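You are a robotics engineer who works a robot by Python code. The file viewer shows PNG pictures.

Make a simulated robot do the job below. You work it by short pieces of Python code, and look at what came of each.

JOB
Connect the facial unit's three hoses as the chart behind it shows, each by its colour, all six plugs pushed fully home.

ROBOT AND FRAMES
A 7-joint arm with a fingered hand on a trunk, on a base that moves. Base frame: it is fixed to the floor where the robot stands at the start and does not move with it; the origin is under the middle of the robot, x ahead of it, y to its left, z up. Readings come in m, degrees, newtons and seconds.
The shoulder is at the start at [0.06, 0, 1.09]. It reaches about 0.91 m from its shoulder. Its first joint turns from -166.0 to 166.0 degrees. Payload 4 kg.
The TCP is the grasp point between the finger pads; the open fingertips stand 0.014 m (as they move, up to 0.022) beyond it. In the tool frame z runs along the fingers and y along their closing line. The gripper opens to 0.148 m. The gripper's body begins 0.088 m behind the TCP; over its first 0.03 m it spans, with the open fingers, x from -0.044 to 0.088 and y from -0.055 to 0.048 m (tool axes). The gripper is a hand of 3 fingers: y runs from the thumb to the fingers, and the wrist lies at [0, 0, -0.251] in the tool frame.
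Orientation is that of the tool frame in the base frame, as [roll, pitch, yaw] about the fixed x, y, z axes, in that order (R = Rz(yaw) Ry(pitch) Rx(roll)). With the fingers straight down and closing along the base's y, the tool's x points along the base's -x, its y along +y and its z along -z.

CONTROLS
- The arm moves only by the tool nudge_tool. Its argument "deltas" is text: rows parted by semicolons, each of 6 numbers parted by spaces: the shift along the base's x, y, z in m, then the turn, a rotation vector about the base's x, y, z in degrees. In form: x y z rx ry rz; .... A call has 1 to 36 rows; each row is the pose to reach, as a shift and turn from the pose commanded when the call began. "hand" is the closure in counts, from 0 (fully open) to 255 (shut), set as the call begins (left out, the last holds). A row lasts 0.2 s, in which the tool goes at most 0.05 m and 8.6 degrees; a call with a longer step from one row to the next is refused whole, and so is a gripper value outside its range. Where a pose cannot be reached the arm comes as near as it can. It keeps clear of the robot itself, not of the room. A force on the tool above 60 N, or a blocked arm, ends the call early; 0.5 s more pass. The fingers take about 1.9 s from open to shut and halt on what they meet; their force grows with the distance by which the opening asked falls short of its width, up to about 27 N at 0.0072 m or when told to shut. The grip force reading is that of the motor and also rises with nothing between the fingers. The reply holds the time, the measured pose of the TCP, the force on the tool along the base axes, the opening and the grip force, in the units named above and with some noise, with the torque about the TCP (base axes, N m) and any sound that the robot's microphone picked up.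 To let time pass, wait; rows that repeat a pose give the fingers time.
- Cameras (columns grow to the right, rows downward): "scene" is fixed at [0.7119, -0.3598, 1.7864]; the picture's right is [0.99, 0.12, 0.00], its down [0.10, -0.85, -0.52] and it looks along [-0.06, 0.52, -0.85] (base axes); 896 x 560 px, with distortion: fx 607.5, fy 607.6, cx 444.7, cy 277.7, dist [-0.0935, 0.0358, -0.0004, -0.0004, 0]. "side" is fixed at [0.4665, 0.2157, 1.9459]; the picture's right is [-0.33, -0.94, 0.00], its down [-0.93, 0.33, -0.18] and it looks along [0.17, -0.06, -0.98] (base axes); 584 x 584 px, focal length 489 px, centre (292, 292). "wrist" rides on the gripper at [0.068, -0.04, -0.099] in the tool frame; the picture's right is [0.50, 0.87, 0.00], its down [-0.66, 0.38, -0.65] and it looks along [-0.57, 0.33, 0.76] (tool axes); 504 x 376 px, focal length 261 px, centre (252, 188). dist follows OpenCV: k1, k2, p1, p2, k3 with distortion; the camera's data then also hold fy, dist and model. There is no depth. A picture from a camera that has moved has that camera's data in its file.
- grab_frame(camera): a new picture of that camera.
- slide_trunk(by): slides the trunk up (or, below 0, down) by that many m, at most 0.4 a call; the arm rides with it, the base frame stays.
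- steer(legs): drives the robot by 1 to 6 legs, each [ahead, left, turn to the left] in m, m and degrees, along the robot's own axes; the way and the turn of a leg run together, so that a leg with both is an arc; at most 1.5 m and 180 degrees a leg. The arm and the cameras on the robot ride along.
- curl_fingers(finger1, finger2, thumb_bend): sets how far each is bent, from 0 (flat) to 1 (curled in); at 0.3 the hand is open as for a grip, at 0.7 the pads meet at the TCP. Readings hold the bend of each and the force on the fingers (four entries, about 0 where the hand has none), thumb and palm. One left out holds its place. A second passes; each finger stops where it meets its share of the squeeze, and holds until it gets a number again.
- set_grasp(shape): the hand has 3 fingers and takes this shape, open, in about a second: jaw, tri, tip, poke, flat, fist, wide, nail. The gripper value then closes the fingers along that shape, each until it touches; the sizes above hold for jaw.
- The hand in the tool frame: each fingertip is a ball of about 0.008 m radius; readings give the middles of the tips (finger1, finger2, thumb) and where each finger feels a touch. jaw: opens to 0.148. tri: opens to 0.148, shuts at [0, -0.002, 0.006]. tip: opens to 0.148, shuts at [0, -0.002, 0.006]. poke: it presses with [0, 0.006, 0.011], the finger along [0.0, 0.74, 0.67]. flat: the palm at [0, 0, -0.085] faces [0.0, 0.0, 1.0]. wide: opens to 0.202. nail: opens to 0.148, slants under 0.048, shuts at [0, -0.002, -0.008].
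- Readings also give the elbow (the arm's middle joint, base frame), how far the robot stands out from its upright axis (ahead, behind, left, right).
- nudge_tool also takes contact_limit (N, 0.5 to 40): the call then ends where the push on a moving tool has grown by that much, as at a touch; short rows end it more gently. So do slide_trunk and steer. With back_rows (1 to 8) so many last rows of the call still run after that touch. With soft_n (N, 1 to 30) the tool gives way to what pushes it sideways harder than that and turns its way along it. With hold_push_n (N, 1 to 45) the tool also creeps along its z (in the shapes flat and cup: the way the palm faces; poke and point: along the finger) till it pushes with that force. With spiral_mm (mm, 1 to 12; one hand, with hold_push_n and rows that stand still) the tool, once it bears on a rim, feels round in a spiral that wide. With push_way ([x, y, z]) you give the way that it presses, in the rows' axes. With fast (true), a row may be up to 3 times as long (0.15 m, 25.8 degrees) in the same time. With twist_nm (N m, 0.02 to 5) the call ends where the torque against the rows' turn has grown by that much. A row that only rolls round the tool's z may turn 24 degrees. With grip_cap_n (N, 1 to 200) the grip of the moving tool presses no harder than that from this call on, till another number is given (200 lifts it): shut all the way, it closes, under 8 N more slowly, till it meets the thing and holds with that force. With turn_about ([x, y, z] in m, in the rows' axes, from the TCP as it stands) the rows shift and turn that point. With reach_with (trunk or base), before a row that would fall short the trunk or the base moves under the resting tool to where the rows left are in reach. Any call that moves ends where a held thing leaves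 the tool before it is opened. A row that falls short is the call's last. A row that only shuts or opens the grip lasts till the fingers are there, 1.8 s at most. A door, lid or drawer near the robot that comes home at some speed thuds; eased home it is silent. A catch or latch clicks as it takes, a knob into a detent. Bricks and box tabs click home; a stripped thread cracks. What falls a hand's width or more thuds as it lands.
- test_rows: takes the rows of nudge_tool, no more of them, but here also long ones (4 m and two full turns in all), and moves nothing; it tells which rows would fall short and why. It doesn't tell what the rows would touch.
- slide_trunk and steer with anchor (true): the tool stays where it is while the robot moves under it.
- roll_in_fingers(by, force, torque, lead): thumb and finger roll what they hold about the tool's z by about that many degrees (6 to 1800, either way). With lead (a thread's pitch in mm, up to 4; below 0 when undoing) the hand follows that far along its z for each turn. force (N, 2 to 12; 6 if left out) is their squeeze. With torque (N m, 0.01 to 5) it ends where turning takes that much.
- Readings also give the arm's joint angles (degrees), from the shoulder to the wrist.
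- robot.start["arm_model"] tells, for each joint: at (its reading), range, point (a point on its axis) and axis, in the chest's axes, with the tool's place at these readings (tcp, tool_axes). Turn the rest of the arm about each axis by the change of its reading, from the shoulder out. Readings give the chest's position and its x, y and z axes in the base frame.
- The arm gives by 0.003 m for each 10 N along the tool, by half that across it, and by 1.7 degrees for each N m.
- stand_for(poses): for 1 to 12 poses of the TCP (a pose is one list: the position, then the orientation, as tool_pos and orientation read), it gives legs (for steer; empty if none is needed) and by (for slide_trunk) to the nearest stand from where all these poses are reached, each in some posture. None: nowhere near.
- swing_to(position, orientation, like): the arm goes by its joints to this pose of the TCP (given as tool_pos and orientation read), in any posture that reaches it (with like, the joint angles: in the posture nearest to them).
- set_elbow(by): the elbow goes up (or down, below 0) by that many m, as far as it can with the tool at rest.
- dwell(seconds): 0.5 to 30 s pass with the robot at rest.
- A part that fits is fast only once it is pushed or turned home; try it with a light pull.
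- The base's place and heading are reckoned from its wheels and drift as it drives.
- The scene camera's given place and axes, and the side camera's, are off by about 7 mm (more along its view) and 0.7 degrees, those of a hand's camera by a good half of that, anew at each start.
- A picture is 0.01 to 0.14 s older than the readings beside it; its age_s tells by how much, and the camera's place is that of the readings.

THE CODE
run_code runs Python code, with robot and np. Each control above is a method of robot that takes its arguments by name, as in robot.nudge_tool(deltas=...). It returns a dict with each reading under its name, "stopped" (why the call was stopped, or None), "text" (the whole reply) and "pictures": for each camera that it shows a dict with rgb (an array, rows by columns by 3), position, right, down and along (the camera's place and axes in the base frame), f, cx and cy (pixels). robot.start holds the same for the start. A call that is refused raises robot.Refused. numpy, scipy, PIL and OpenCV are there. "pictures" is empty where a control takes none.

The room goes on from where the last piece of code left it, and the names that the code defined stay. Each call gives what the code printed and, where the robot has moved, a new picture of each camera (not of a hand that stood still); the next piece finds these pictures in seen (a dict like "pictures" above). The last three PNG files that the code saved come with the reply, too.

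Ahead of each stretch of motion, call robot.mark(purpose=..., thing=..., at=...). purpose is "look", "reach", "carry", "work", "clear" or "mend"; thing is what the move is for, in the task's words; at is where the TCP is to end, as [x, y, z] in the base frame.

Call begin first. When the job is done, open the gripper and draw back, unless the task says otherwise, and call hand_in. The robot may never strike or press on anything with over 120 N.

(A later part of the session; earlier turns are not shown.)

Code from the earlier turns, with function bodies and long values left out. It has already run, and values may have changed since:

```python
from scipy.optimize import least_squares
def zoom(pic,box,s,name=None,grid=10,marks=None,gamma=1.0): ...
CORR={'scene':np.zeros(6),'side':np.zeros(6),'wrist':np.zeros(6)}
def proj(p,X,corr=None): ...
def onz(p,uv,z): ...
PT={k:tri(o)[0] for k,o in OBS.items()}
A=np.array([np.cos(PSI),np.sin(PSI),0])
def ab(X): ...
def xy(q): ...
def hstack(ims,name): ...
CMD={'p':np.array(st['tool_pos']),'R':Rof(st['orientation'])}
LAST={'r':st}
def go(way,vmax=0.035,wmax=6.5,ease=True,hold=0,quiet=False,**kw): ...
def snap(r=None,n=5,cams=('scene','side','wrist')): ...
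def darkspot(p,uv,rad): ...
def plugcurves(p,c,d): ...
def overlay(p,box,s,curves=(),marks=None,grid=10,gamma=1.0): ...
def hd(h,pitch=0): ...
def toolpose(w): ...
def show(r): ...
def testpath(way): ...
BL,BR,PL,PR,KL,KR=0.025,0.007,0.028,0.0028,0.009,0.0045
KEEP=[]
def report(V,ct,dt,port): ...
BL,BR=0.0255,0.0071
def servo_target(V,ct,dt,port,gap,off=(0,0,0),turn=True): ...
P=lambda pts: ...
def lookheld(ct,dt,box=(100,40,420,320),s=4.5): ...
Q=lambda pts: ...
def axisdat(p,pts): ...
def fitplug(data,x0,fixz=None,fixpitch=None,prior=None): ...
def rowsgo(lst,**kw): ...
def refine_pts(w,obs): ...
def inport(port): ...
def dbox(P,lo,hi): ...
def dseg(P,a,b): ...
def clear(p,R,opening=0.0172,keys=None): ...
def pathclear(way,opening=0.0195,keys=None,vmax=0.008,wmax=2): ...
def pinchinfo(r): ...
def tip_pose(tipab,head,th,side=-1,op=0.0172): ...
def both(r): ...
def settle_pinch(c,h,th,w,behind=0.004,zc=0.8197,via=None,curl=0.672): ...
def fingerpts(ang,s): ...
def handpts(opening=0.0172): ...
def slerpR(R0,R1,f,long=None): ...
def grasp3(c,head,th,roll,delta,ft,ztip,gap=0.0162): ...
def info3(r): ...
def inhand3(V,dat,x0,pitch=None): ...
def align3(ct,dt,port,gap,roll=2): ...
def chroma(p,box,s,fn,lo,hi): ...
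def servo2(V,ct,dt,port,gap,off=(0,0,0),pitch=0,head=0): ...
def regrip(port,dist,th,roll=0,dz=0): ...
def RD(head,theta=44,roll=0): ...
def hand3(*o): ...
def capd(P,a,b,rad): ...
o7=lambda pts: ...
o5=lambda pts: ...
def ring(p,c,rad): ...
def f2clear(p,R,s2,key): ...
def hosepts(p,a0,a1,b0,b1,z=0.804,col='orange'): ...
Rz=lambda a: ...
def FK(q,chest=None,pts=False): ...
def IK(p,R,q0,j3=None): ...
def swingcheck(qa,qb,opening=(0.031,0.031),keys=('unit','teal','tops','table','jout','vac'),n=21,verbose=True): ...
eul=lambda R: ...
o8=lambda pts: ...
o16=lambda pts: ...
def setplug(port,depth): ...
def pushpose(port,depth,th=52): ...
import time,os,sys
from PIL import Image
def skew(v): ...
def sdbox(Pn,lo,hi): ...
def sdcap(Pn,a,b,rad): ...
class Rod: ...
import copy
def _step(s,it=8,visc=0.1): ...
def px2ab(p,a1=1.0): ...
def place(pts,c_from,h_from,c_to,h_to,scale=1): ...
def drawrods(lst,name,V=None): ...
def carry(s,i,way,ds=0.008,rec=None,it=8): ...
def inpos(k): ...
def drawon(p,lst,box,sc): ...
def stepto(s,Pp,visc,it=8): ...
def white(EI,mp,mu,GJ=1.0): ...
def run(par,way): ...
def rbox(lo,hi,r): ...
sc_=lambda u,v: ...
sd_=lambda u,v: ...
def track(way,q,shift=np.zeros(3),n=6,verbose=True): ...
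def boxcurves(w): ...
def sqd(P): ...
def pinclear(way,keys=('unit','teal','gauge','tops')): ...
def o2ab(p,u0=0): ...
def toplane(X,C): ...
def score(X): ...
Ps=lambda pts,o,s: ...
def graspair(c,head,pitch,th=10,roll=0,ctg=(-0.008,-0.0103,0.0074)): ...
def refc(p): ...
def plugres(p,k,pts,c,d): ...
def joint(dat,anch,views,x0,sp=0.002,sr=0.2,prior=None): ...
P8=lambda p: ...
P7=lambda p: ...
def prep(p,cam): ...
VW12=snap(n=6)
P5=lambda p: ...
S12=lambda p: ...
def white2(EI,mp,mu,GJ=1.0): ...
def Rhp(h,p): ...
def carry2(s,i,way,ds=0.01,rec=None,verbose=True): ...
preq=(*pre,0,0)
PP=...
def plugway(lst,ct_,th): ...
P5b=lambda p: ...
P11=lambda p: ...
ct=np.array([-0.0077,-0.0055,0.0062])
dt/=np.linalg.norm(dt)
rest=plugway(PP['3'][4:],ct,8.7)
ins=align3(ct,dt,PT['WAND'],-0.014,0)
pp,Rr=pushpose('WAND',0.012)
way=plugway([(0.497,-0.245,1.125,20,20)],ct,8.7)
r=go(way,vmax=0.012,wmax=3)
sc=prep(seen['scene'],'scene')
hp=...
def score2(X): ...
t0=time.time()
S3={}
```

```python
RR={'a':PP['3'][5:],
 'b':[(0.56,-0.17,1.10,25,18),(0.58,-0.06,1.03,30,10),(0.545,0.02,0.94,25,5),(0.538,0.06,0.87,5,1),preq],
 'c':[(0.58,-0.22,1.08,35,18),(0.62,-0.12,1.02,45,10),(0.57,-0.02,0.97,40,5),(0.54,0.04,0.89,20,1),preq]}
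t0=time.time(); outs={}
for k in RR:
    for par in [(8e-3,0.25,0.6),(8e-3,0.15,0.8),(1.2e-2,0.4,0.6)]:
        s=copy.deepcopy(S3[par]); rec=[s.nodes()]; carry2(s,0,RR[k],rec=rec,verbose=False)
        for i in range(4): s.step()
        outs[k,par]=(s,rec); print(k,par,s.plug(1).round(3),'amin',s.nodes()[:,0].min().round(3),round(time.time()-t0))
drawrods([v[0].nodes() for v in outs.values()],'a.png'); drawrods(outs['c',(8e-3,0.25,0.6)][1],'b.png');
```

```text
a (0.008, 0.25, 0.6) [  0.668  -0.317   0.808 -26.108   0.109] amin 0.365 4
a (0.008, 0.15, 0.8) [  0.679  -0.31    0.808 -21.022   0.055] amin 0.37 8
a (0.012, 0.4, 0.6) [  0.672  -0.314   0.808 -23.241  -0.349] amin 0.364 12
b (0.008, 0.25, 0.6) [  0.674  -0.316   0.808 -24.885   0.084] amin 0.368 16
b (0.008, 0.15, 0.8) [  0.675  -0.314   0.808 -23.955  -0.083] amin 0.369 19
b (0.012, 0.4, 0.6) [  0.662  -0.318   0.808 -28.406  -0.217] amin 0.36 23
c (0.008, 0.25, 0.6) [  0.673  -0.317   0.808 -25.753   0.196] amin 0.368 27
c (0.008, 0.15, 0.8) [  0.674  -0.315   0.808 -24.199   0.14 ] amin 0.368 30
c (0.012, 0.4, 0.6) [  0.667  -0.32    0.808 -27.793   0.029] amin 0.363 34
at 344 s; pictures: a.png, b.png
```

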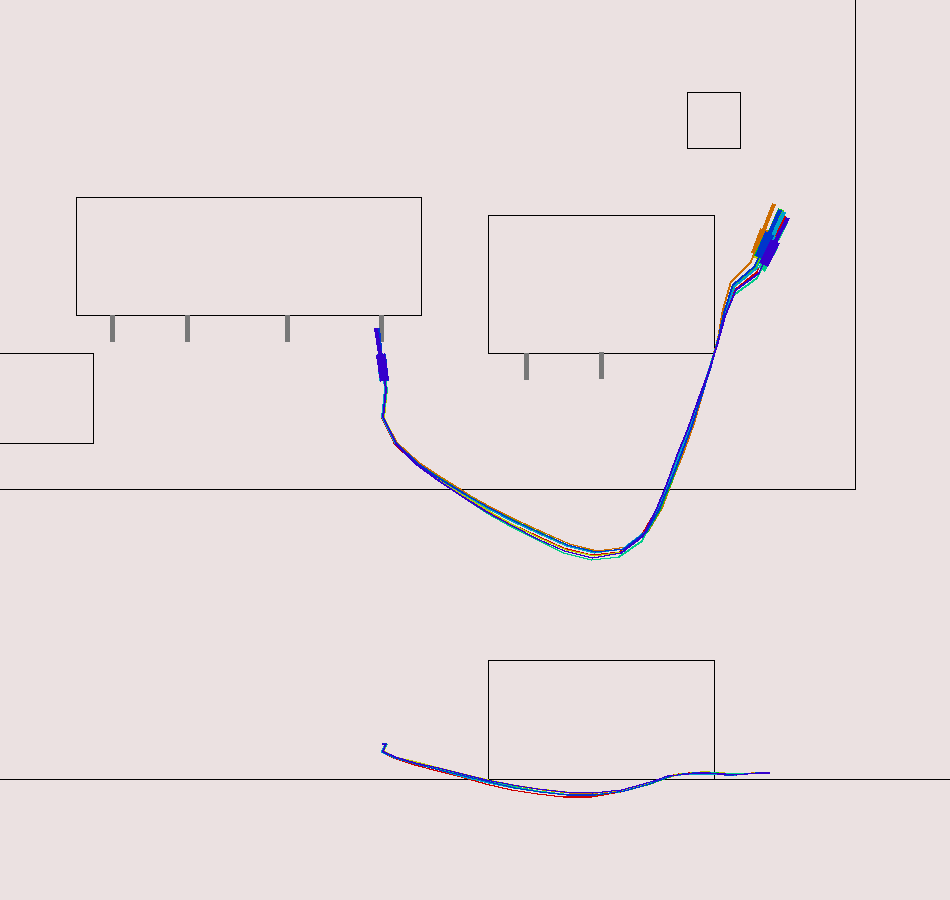

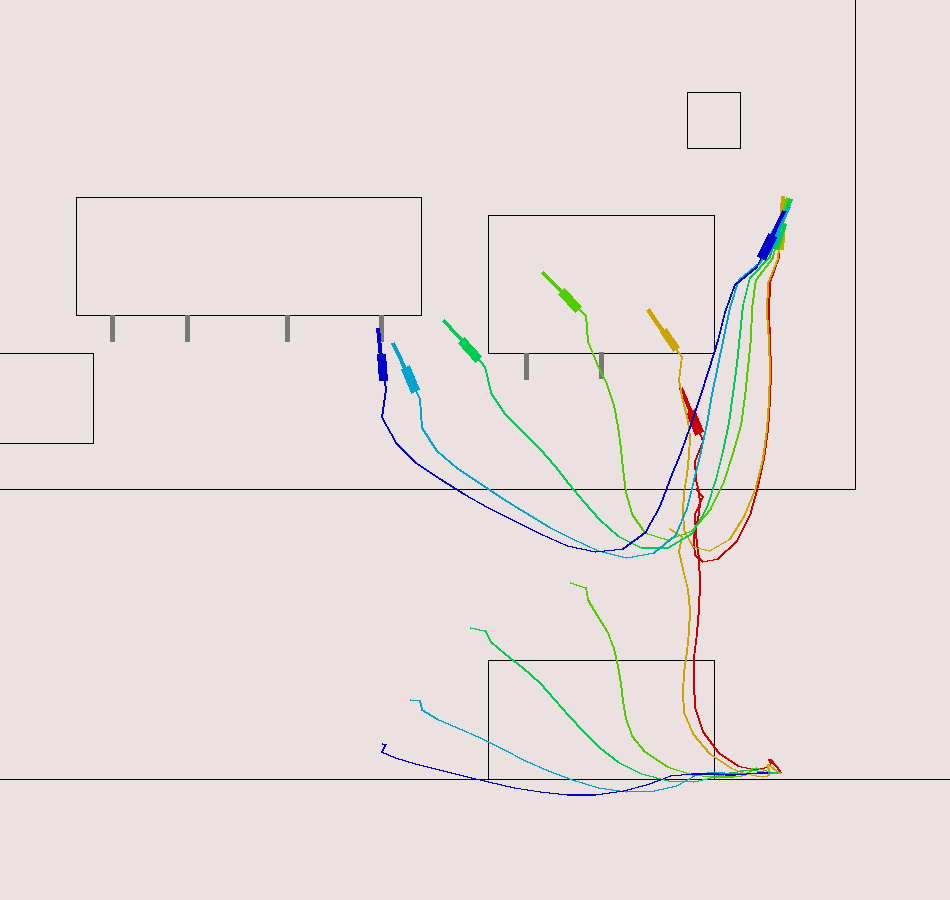

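```python
ct=np.array([-0.0077,-0.0070,0.0062]); dt=np.array([-0.985,-0.02,0.17]); dt/=np.linalg.norm(dt)
pI,RI=align3(ct,dt,PT['WAND'],0.010,0)
way=plugway([(0.54,-0.155,1.095,24,17),(0.55,-0.05,1.02,25,10),(0.535,0.025,0.935,18,5),(0.537,0.06,0.87,4,1)],ct,9.5)+[(pI,RI)]
tp_=testpath(way); cl=pathclear(way,(0.0125,0.0125,0.018),('unit','gauge','table','teal','tops')); pc=pinclear(way,('unit','teal','tops')); print(tp_,cl,pc)
if 'every row' in tp_ and min(cl.values())>8 and min(pc.values())>5:
    robot.mark(purpose='carry',thing='white hose, first plug to WAND',at=[float(x) for x in pI])
    r=go(way,vmax=0.024,wmax=4); info3(r)
```

```text
every row is in reach {'unit': 40.6, 'teal': 22.6, 'gauge': 147.5, 'tops': 41.1, 'table': 29.1} {'unit': 55.0, 'teal': 6.8, 'tops': 42.2}
t: 348.9 | tool_pos: [0.4972, 0.2387, 0.845] | orientation: [179.8, 9.9, -161.2] | contact_force: [-0.1, 0.5, 0.4] | torque: [0.0, 0.01, 0.05] | finger_gap: 0.0096 | gripper_force: 15.6 | bend: [0.68, 0.69, 0.66] | finger forces: [5.1, 10.0, 0.0, 0.0, 16.0, 0.0] | fingertips: [[0.011, 0.0029, 0.0059], [-0.0093, 0.0054, 0.0043], [0.0003, -0.0194, 0.0075]] | touch: [[0.0108, -0.0018, 0.0061], [-0.009, 0.0013, 0.0064], [0.0002, -0.0141, 0.0072]] | joint angles: [85.5, -46.4, 131.1, 115.8, 55.2, 33.5, -98.2]
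TCP ab [0.5461 0.0772 0.845 ] F ab [0.0559 0.5068 0.4   ]
0 tip [0.5362 0.0799 0.8373] touch [0.5366 0.0752 0.8371] touch-tip tool [-0.2 -4.7  0.2] up -0.2
1 tip [0.5559 0.0828 0.8424] touch [0.556  0.0787 0.8402] touch-tip tool [ 0.3 -4.1  2.1] up -2.1
2 tip [0.5475 0.0578 0.8375] touch [0.5474 0.0631 0.8378] touch-tip tool [-0.1  5.3 -0.3] up 0.3
at 349 s; pictures: scene, wrist, side
```

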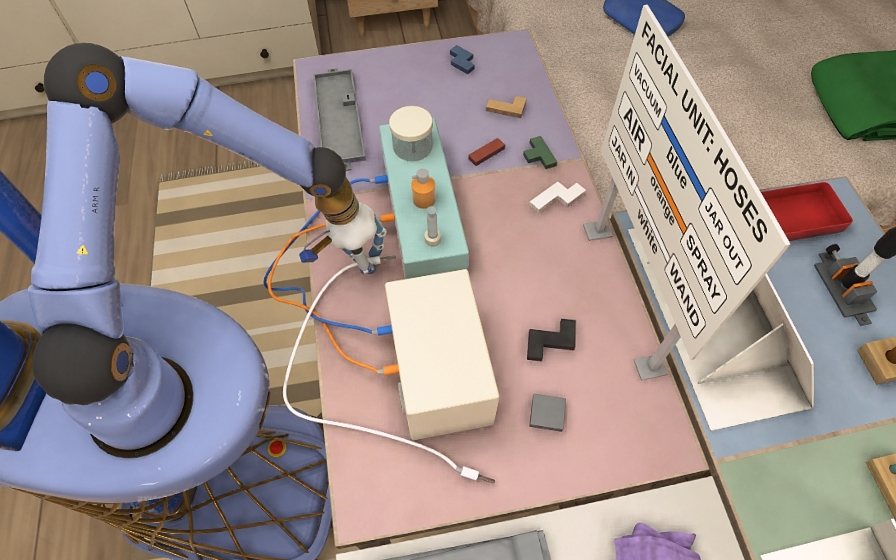

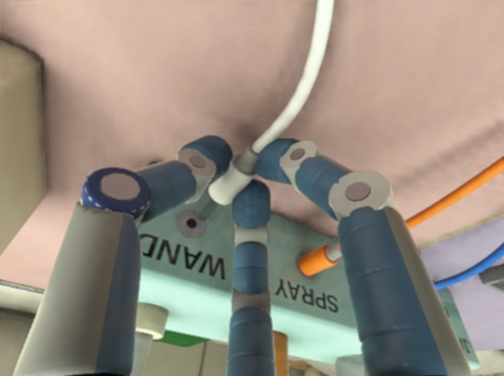

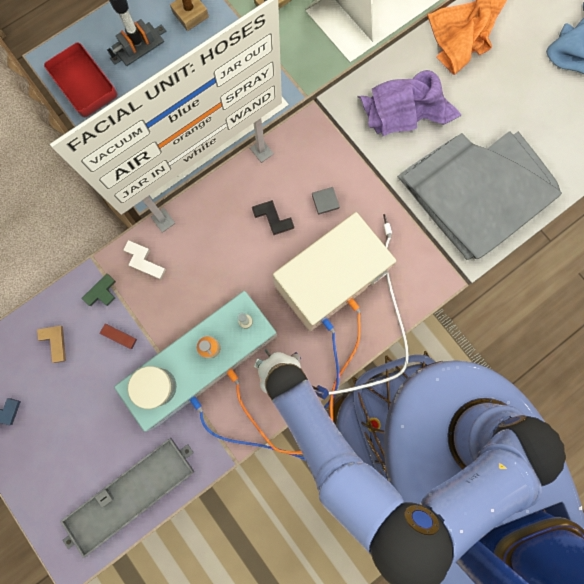

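```python
V15=snap(n=3,cams=('wrist','scene')); w15=V15['wrist']; T_,R_=toolpose(w15); print(ab(T_))
def refc2(p,ks=('SPRAY',)): return sum([plugcurves(p,PT[k]-A*(BL/2+0.0005),A)[:1] for k in ks],[])+boxcurves(p)[4:]
overlay(w15,(160,130,350,290),7.5,plugcurves(w15,T_+R_@ct,R_@dt)+refc2(w15),gamma=0.9).save('a.png')
overlay(V15['scene'],(350,235,415,285),18,plugcurves(V15['scene'],T_+R_@ct,R_@dt)).save('b.png')
print(darkspot(w15,(191,223),6))
```

```text
[0.5451 0.0763 0.8454]
[191.1106 222.8698]
at 349 s; pictures: a.png, b.png
```

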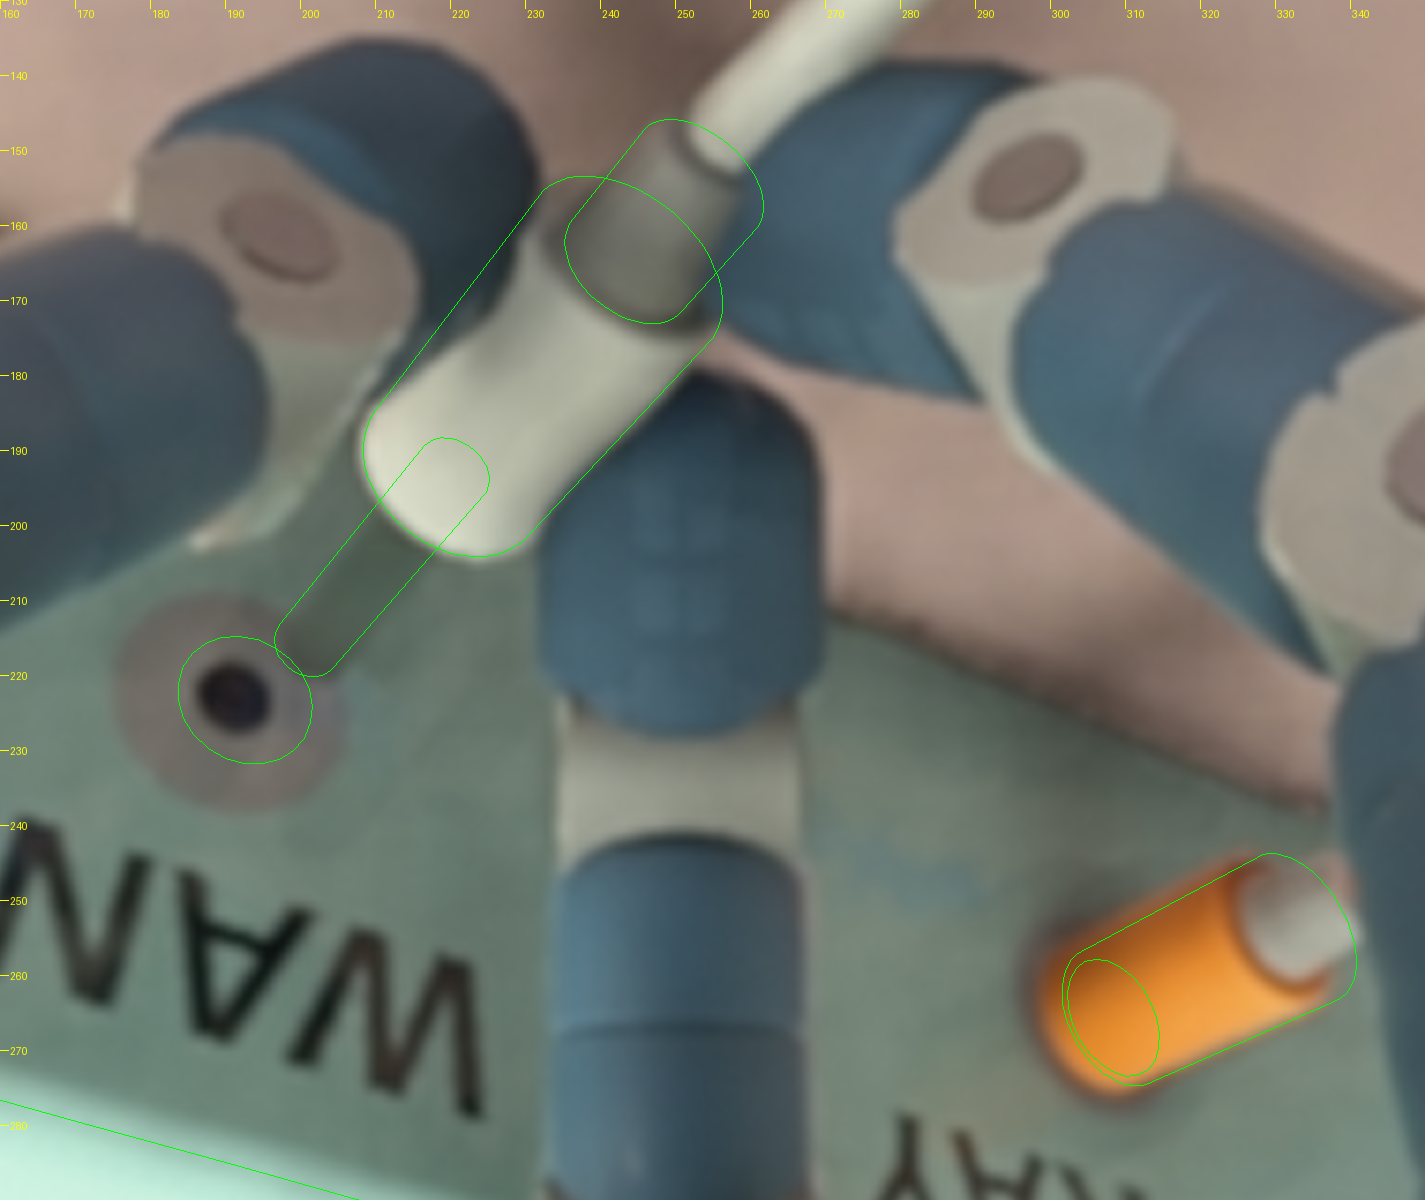

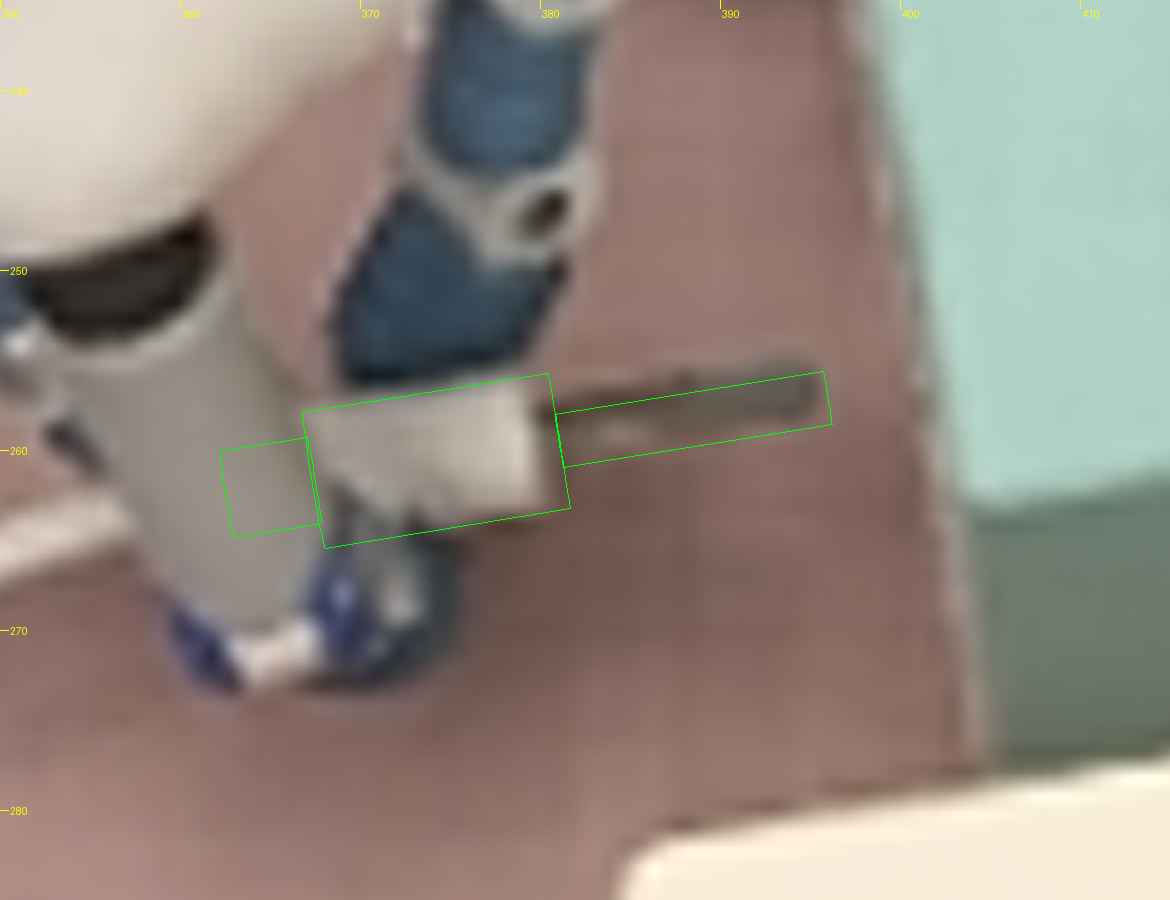

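```python
def enh(p,box,s,lo=2,hi=98):
    a=p['rgbf'][box[1]:box[3],box[0]:box[2]]; g=np.log(a+5); ims=[]
    for ch in (g.mean(2),g[...,0]-g[...,1],g[...,2]-g[...,1]):
        l,h=np.percentile(ch,lo),np.percentile(ch,hi); ims.append(Image.fromarray(np.clip((ch-l)/(h-l)*255,0,255).astype(np.uint8)).resize((int(a.shape[1]*s),int(a.shape[0]*s)),Image.BICUBIC).convert('RGB'))
    return ims
hstack(enh(w15,(185,190,225,230),13,8,85),'a.png')
```

```text
at 349 s; pictures: a.png
```

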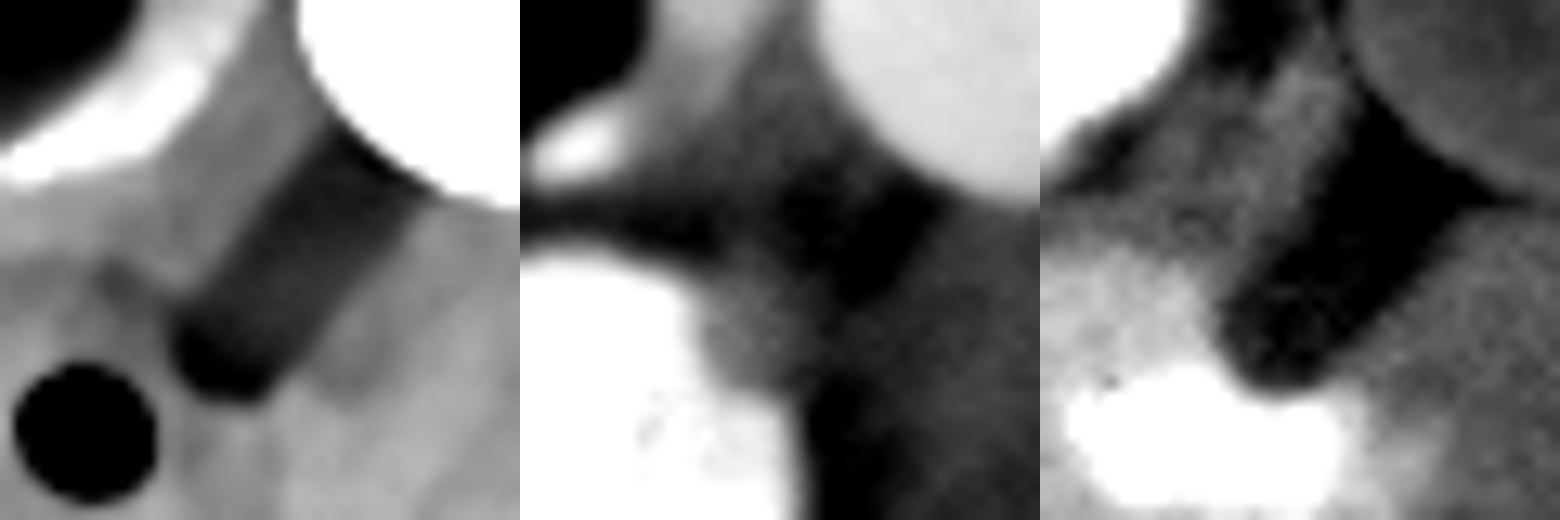

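```python
P75=lambda p:Ps(p,(160,130),7.5); P13=lambda p:Ps(p,(185,190),13); S18=lambda p:Ps(p,(350,235),18)
dat=[(w15,'b',P75([(360,440),(372,488),(420,540),(480,560),(522,548),(670,385),(700,345)])),(w15,'p',P13([(305,148),(250,215),(195,290),(168,345),(200,397),(250,408),(305,355),(360,285),(410,222)])),
     (V15['scene'],'t',S18([(822,388)])),(V15['scene'],'p',S18([(700,375),(700,430),(620,388),(620,447)])),(V15['scene'],'b',S18([(450,378),(500,372),(480,525)]))]
anch=[(w15,'port','WAND',np.array([[191.11,222.87]])),(w15,'b','SPRAY',P75([(1130,915),(1200,878),(1040,990),(1070,1072),(1120,1094),(1200,1060),(1290,1018)]))]
tch=np.array(LAST['r']['touch'],float)
def pr(c,d):
    T_,R_=toolpose(w15); return np.array([(np.linalg.norm(np.cross(T_+R_@tch[i]-c,d))-0.0069)/s for i,s in ((1,0.0012),(2,0.0008))])
c_,h_,p_=joint(dat,anch,[w15],np.r_[ab(T_+R_@ct),0,0],sp=0.0015,sr=0.15,prior=pr)
T_,R_=toolpose(w15); ct,dt=R_.T@(c_-T_),R_.T@hd(h_,p_); print(ct,dt); report(V15,ct,dt,'WAND')
overlay(w15,(160,130,350,290),7.5,plugcurves(w15,c_,hd(h_,p_))+refc2(w15),gamma=0.9).save('a.png')
tp,tR,Tn,Rn=servo2(V15,ct,dt,'WAND',0.0035)
print(clear(Tn+A*0.0155,Rn,(0.0115,0.0115,0.0194),('teal','tops','unit','table')))
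```

```text
plug [0.5533 0.0705 0.8402 1.41   0.5932] sd [0.0007 0.0004 0.0006 0.3971 0.6327] rms 0.76
view [-1.3971  0.7734  0.176 ] [-0.1362 -0.0323  0.1811]
[-0.0085 -0.0068  0.0068] [-0.987   0.0024  0.1609]
tip - port (a,b,z) mm [-10.9429   3.4354  -0.457 ] dir [0.9996 0.0246 0.0104]
delta ab mm [ 7.6475 -2.1963  0.9784] turn [-0.      0.5933 -1.41  ]
{'unit': 57.4, 'teal': 3.7, 'tops': 19.4, 'table': 29.9}
at 349 s; pictures: a.png
```

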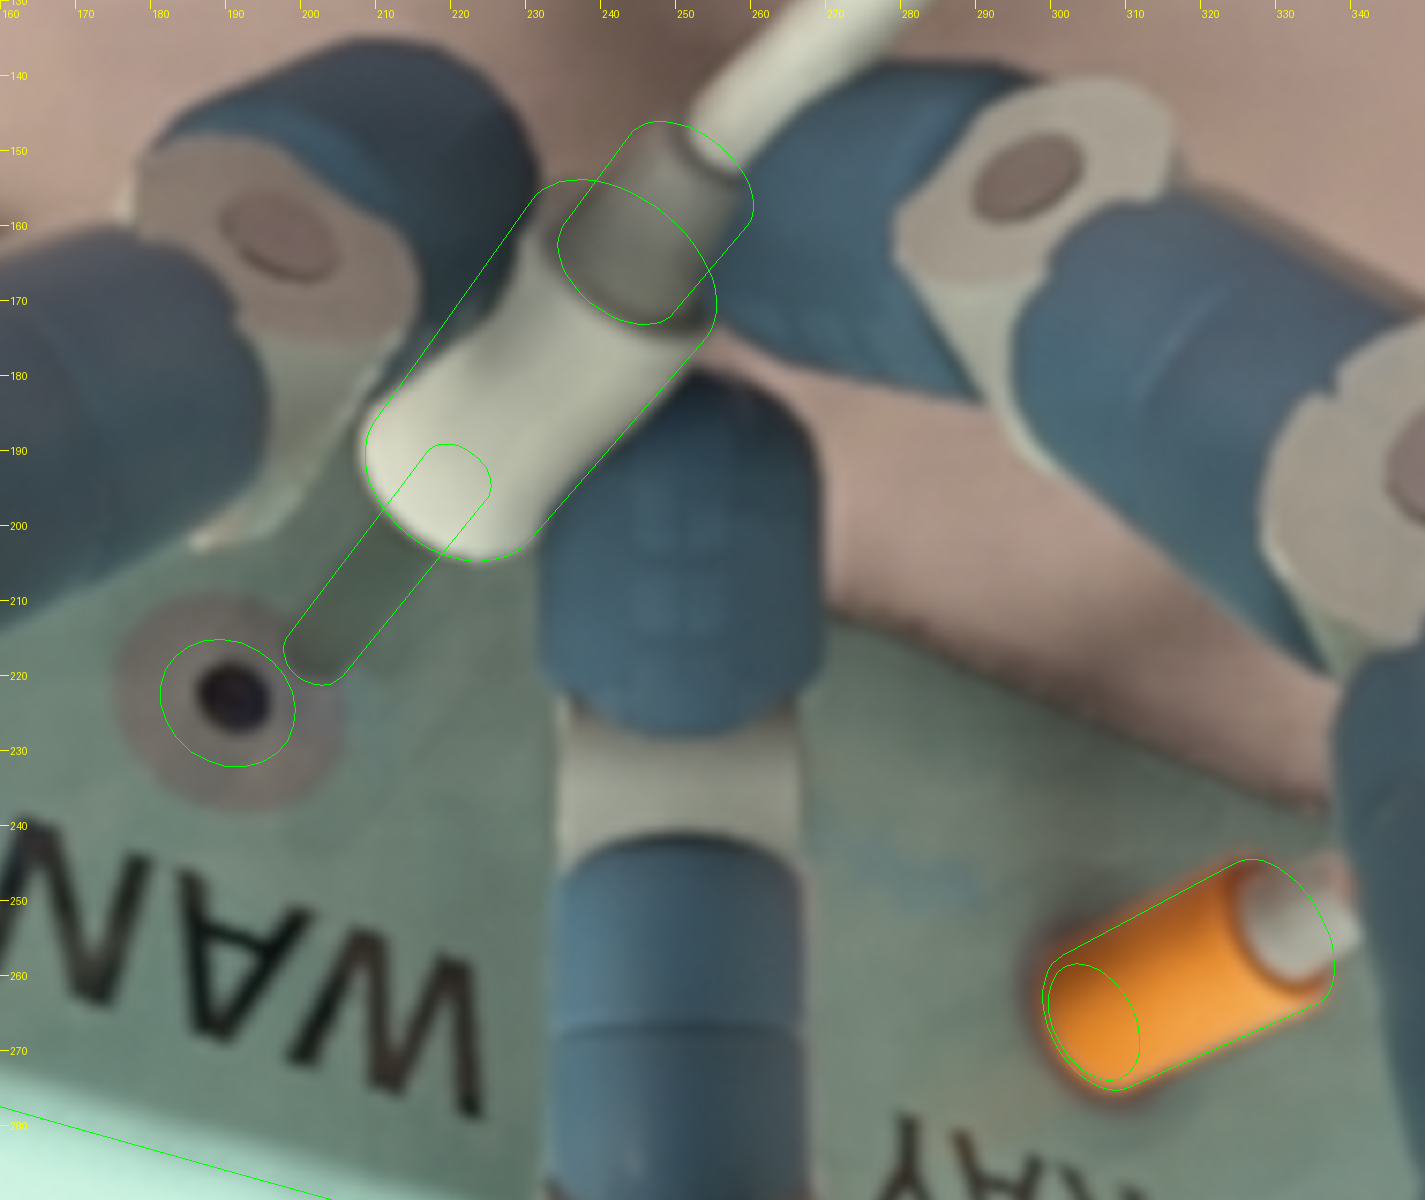

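```python
r=go([(tp,tR)],vmax=0.003,wmax=1,hold=1); info3(r)
V16=snap(n=3,cams=('wrist','scene')); w16=V16['wrist']
uv=darkspot(w16,proj(w16,PT['WAND']),5.5); print(uv)
T_,R_=toolpose(w16)
overlay(w16,(160,130,350,290),7.5,plugcurves(w16,T_+R_@ct,R_@dt)+refc2(w16),gamma=0.9).save('a.png')
hstack(enh(w16,(182,190,222,230),13,8,85)[:1]+[overlay(V16['scene'],(365,240,415,275),15,plugcurves(V16['scene'],T_+R_@ct,R_@dt))],'b.png')
```

```text
t: 350.3 | tool_pos: [0.5051, 0.2371, 0.8443] | orientation: [179.7, 9.4, -162.5] | contact_force: [0.6, 0.0, 0.3] | torque: [-0.01, -0.02, 0.02] | finger_gap: 0.0096 | gripper_force: 16.0 | bend: [0.68, 0.69, 0.66] | finger forces: [5.2, 10.0, 0.1, 0.0, 16.0, 0.1] | fingertips: [[0.011, 0.0029, 0.0059], [-0.0093, 0.0054, 0.0043], [0.0003, -0.0194, 0.0075]] | touch: [[0.0099, -0.0022, 0.0061], [-0.0094, 0.0002, 0.0066], [0.0006, -0.0137, 0.0065]] | joint angles: [86.7, -47.2, 130.8, 114.4, 55.0, 35.0, -97.4]
TCP ab [0.5531 0.0733 0.8443] F ab [ 0.5719 -0.1814  0.3   ]
0 tip [0.5433 0.0762 0.8367] touch [0.5444 0.0711 0.8367] touch-tip tool [-1.1 -5.1  0.2] up -0.0
1 tip [0.563  0.0787 0.8416] touch [0.5635 0.0735 0.8393] touch-tip tool [-0.1 -5.2  2.3] up -2.3
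2 tip [0.5541 0.0539 0.8368] touch [0.5536 0.0596 0.8377] touch-tip tool [ 0.3  5.7 -1. ] up 1.0
[199.2511 221.4275]
at 350 s; pictures: scene, wrist, side, a.png, b.png
```

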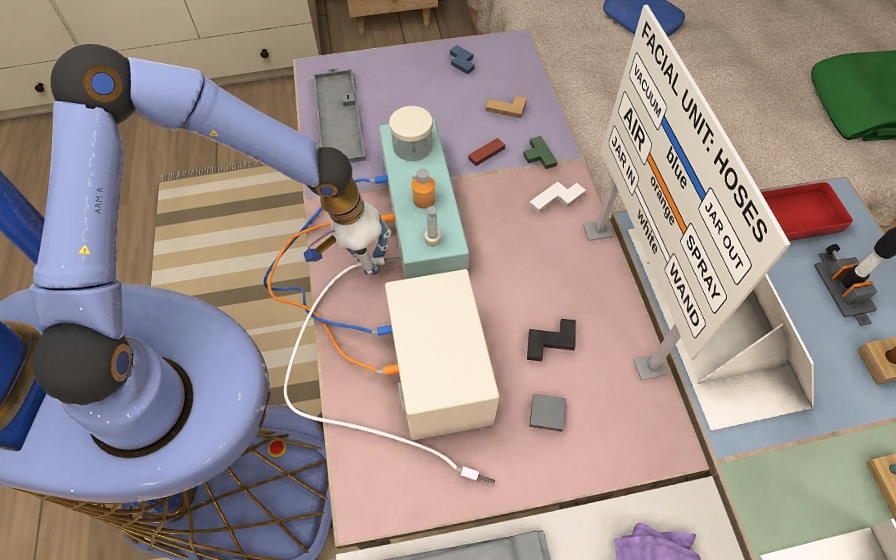

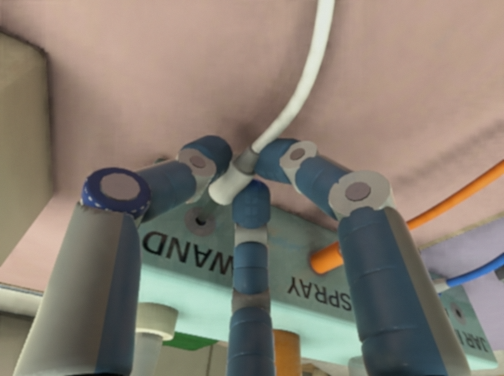

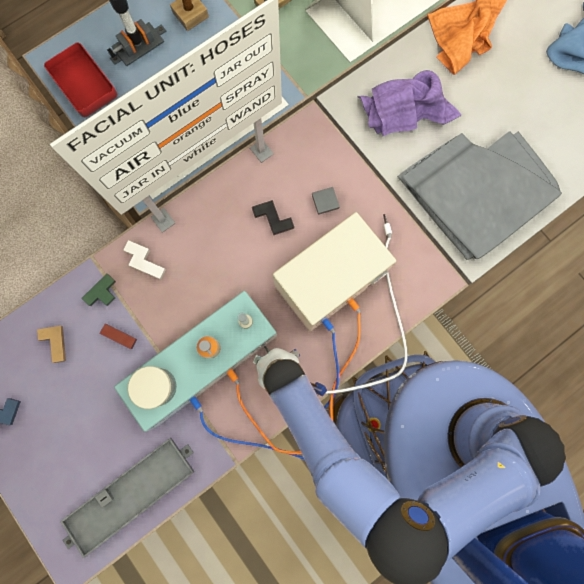

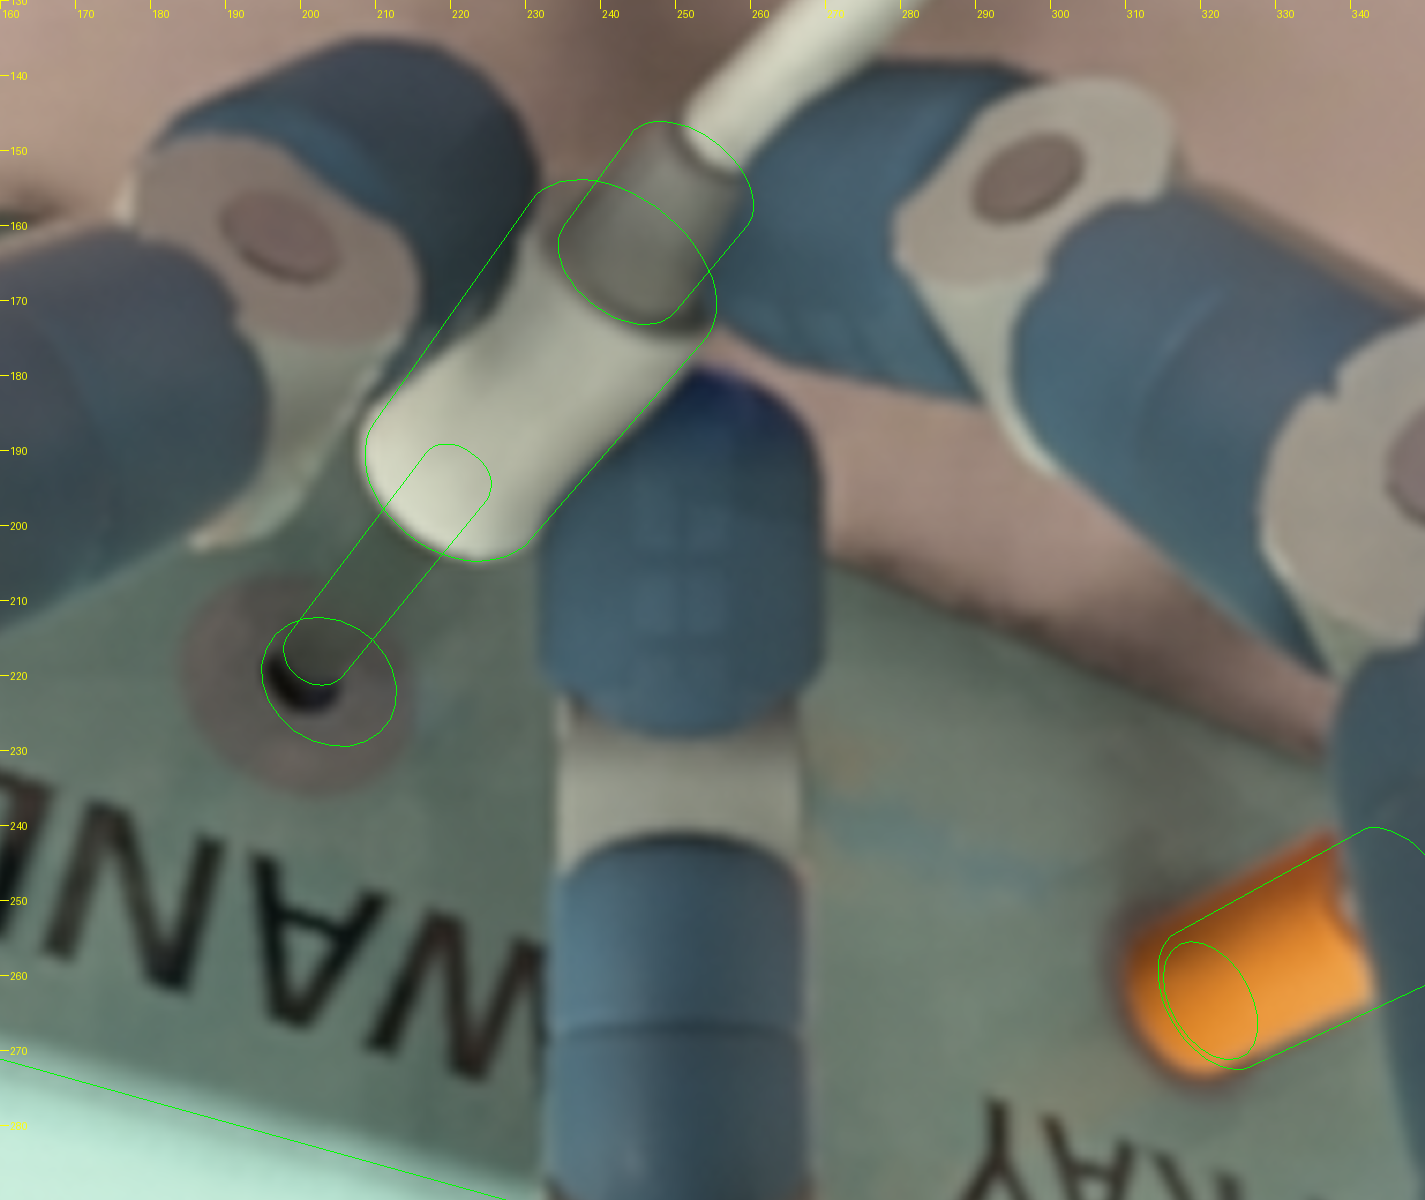

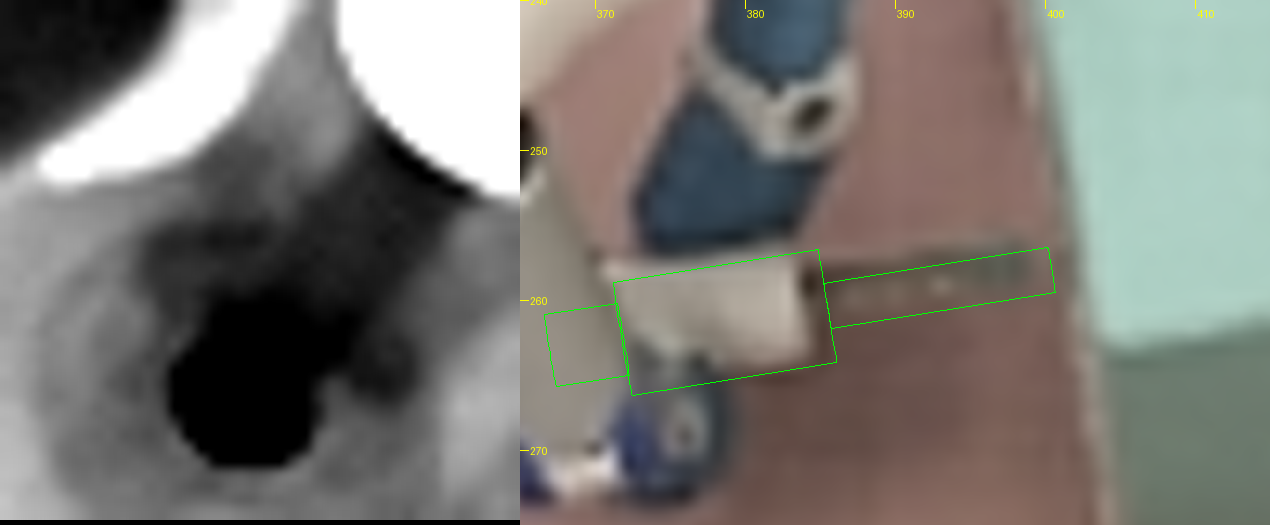

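```python
def viewfit(w,anch,extra=None,sp=0.0015,sr=0.15):
    def f(e):
        CORR[id(w)]=e; o=[]
        for p,k,name,pts in anch: o.append((proj(p,PT[name])-pts[0])/0.25 if k=='port' else plugres(p,k,pts,PT[name]-A*(BL/2+0.0005),A)*0.6)
        if extra: o.append(extra())
        return np.concatenate(o+[e[:3]/sp,e[3:]/np.radians(sr)])
    s=least_squares(f,np.zeros(6),x_scale=1e-3); f(s.x); KEEP.append(w); print('view',ab(s.x[:3])*1000,np.degrees(s.x[3:]),'res',s.fun[:-6].round(1))
def ex():
    T_,R_=toolpose(w16); c=T_+R_@ct; d=R_@dt
    return np.concatenate([plugres(V16['scene'],'t',Ps([(1035-520,266)],(365,240),15),c,d),plugres(V16['scene'],'p',Ps([(900-520,266),(900-520,312)],(365,240),15),c,d)])
viewfit(w16,[(w16,'port','WAND',np.array([[200.15,220.6]])),(w16,'b','SPRAY',P75([(1200,897),(1290,850),(1127,975),(1155,1055),(1205,1076),(1290,1040),(1360,1005)]))],ex)
report(V16,ct,dt,'WAND');
```

```text
view [-1.6212  1.6769  0.1638] [-0.0571 -0.013   0.1667] res [ 0.   0.9  1.1  0.7  0.3  1.6  0.9  0.7  0.4  0.  -1.2 -1.1  1.1]
tip - port (a,b,z) mm [-4.2137 -0.3566 -0.1809] dir [1.     0.0033 0.0003]
at 350 s; pictures: none, as the robot has not moved
```

```python
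robot.mark(purpose='work',thing='white hose plug into WAND',at=[float(x) for x in CMD['p']+A*0.02])
r=rowsgo([(a_,0.3,0.2) for a_ in (2,4,6,8,10,12,14,16,18,20,20,20)],contact_limit=14); info3(r)
V17=snap(n=3,cams=('wrist','scene')); w17=V17['wrist']; T_,R_=toolpose(w17); print(ab(T_))
overlay(w17,(160,130,380,290),6.5,plugcurves(w17,T_+R_@ct,R_@dt)+refc2(w17),gamma=0.9).save('a.png')
overlay(V17['scene'],(365,240,415,275),20,plugcurves(V17['scene'],PT['WAND']-A*(BL/2+PL-0.012),A)).save('b.png')
```

```text
t: 353.2 | tool_pos: [0.5222, 0.2404, 0.8455] | orientation: [179.9, 9.4, -162.2] | contact_force: [-6.5, -10.8, -0.1] | mean force: [-5.61, -8.18, 0.63] | torque: [-0.01, -0.32, 0.23] | finger_gap: 0.0116 | gripper_force: 18.5 | bend: [0.68, 0.67, 0.68] | finger forces: [1.9, 15.3, 0.0, 0.0, 18.6, 0.0] | fingertips: [[0.0071, 0.0122, 0.0043], [-0.0089, 0.0112, 0.006], [0.0004, -0.014, 0.0069]] | touch: [[0.0046, 0.0056, 0.0054], [-0.0421, 0.0232, -0.0281], [-0.0001, -0.0087, 0.0065]] | joint angles: [88.9, -48.8, 130.7, 111.3, 54.4, 36.4, -97.8]
TCP ab [0.5704 0.0712 0.8455] F ab [-7.8208 -6.1008  0.63  ]
0 tip [0.5641 0.0834 0.8401] touch [0.5668 0.0768 0.8394] touch-tip tool [-2.5 -6.6  1.1] up -0.7
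1 tip [0.5802 0.0825 0.8411] touch [0.6073 0.0945 0.8801] touch-tip tool [-33.2  12.  -34.1] up 39.1
2 tip [0.5712 0.0573 0.8386] touch [0.5716 0.0626 0.8391] touch-tip tool [-0.5  5.3 -0.4] up 0.5
[0.5688 0.0703 0.846 ]
at 353 s; pictures: scene, wrist, side, a.png, b.png
```

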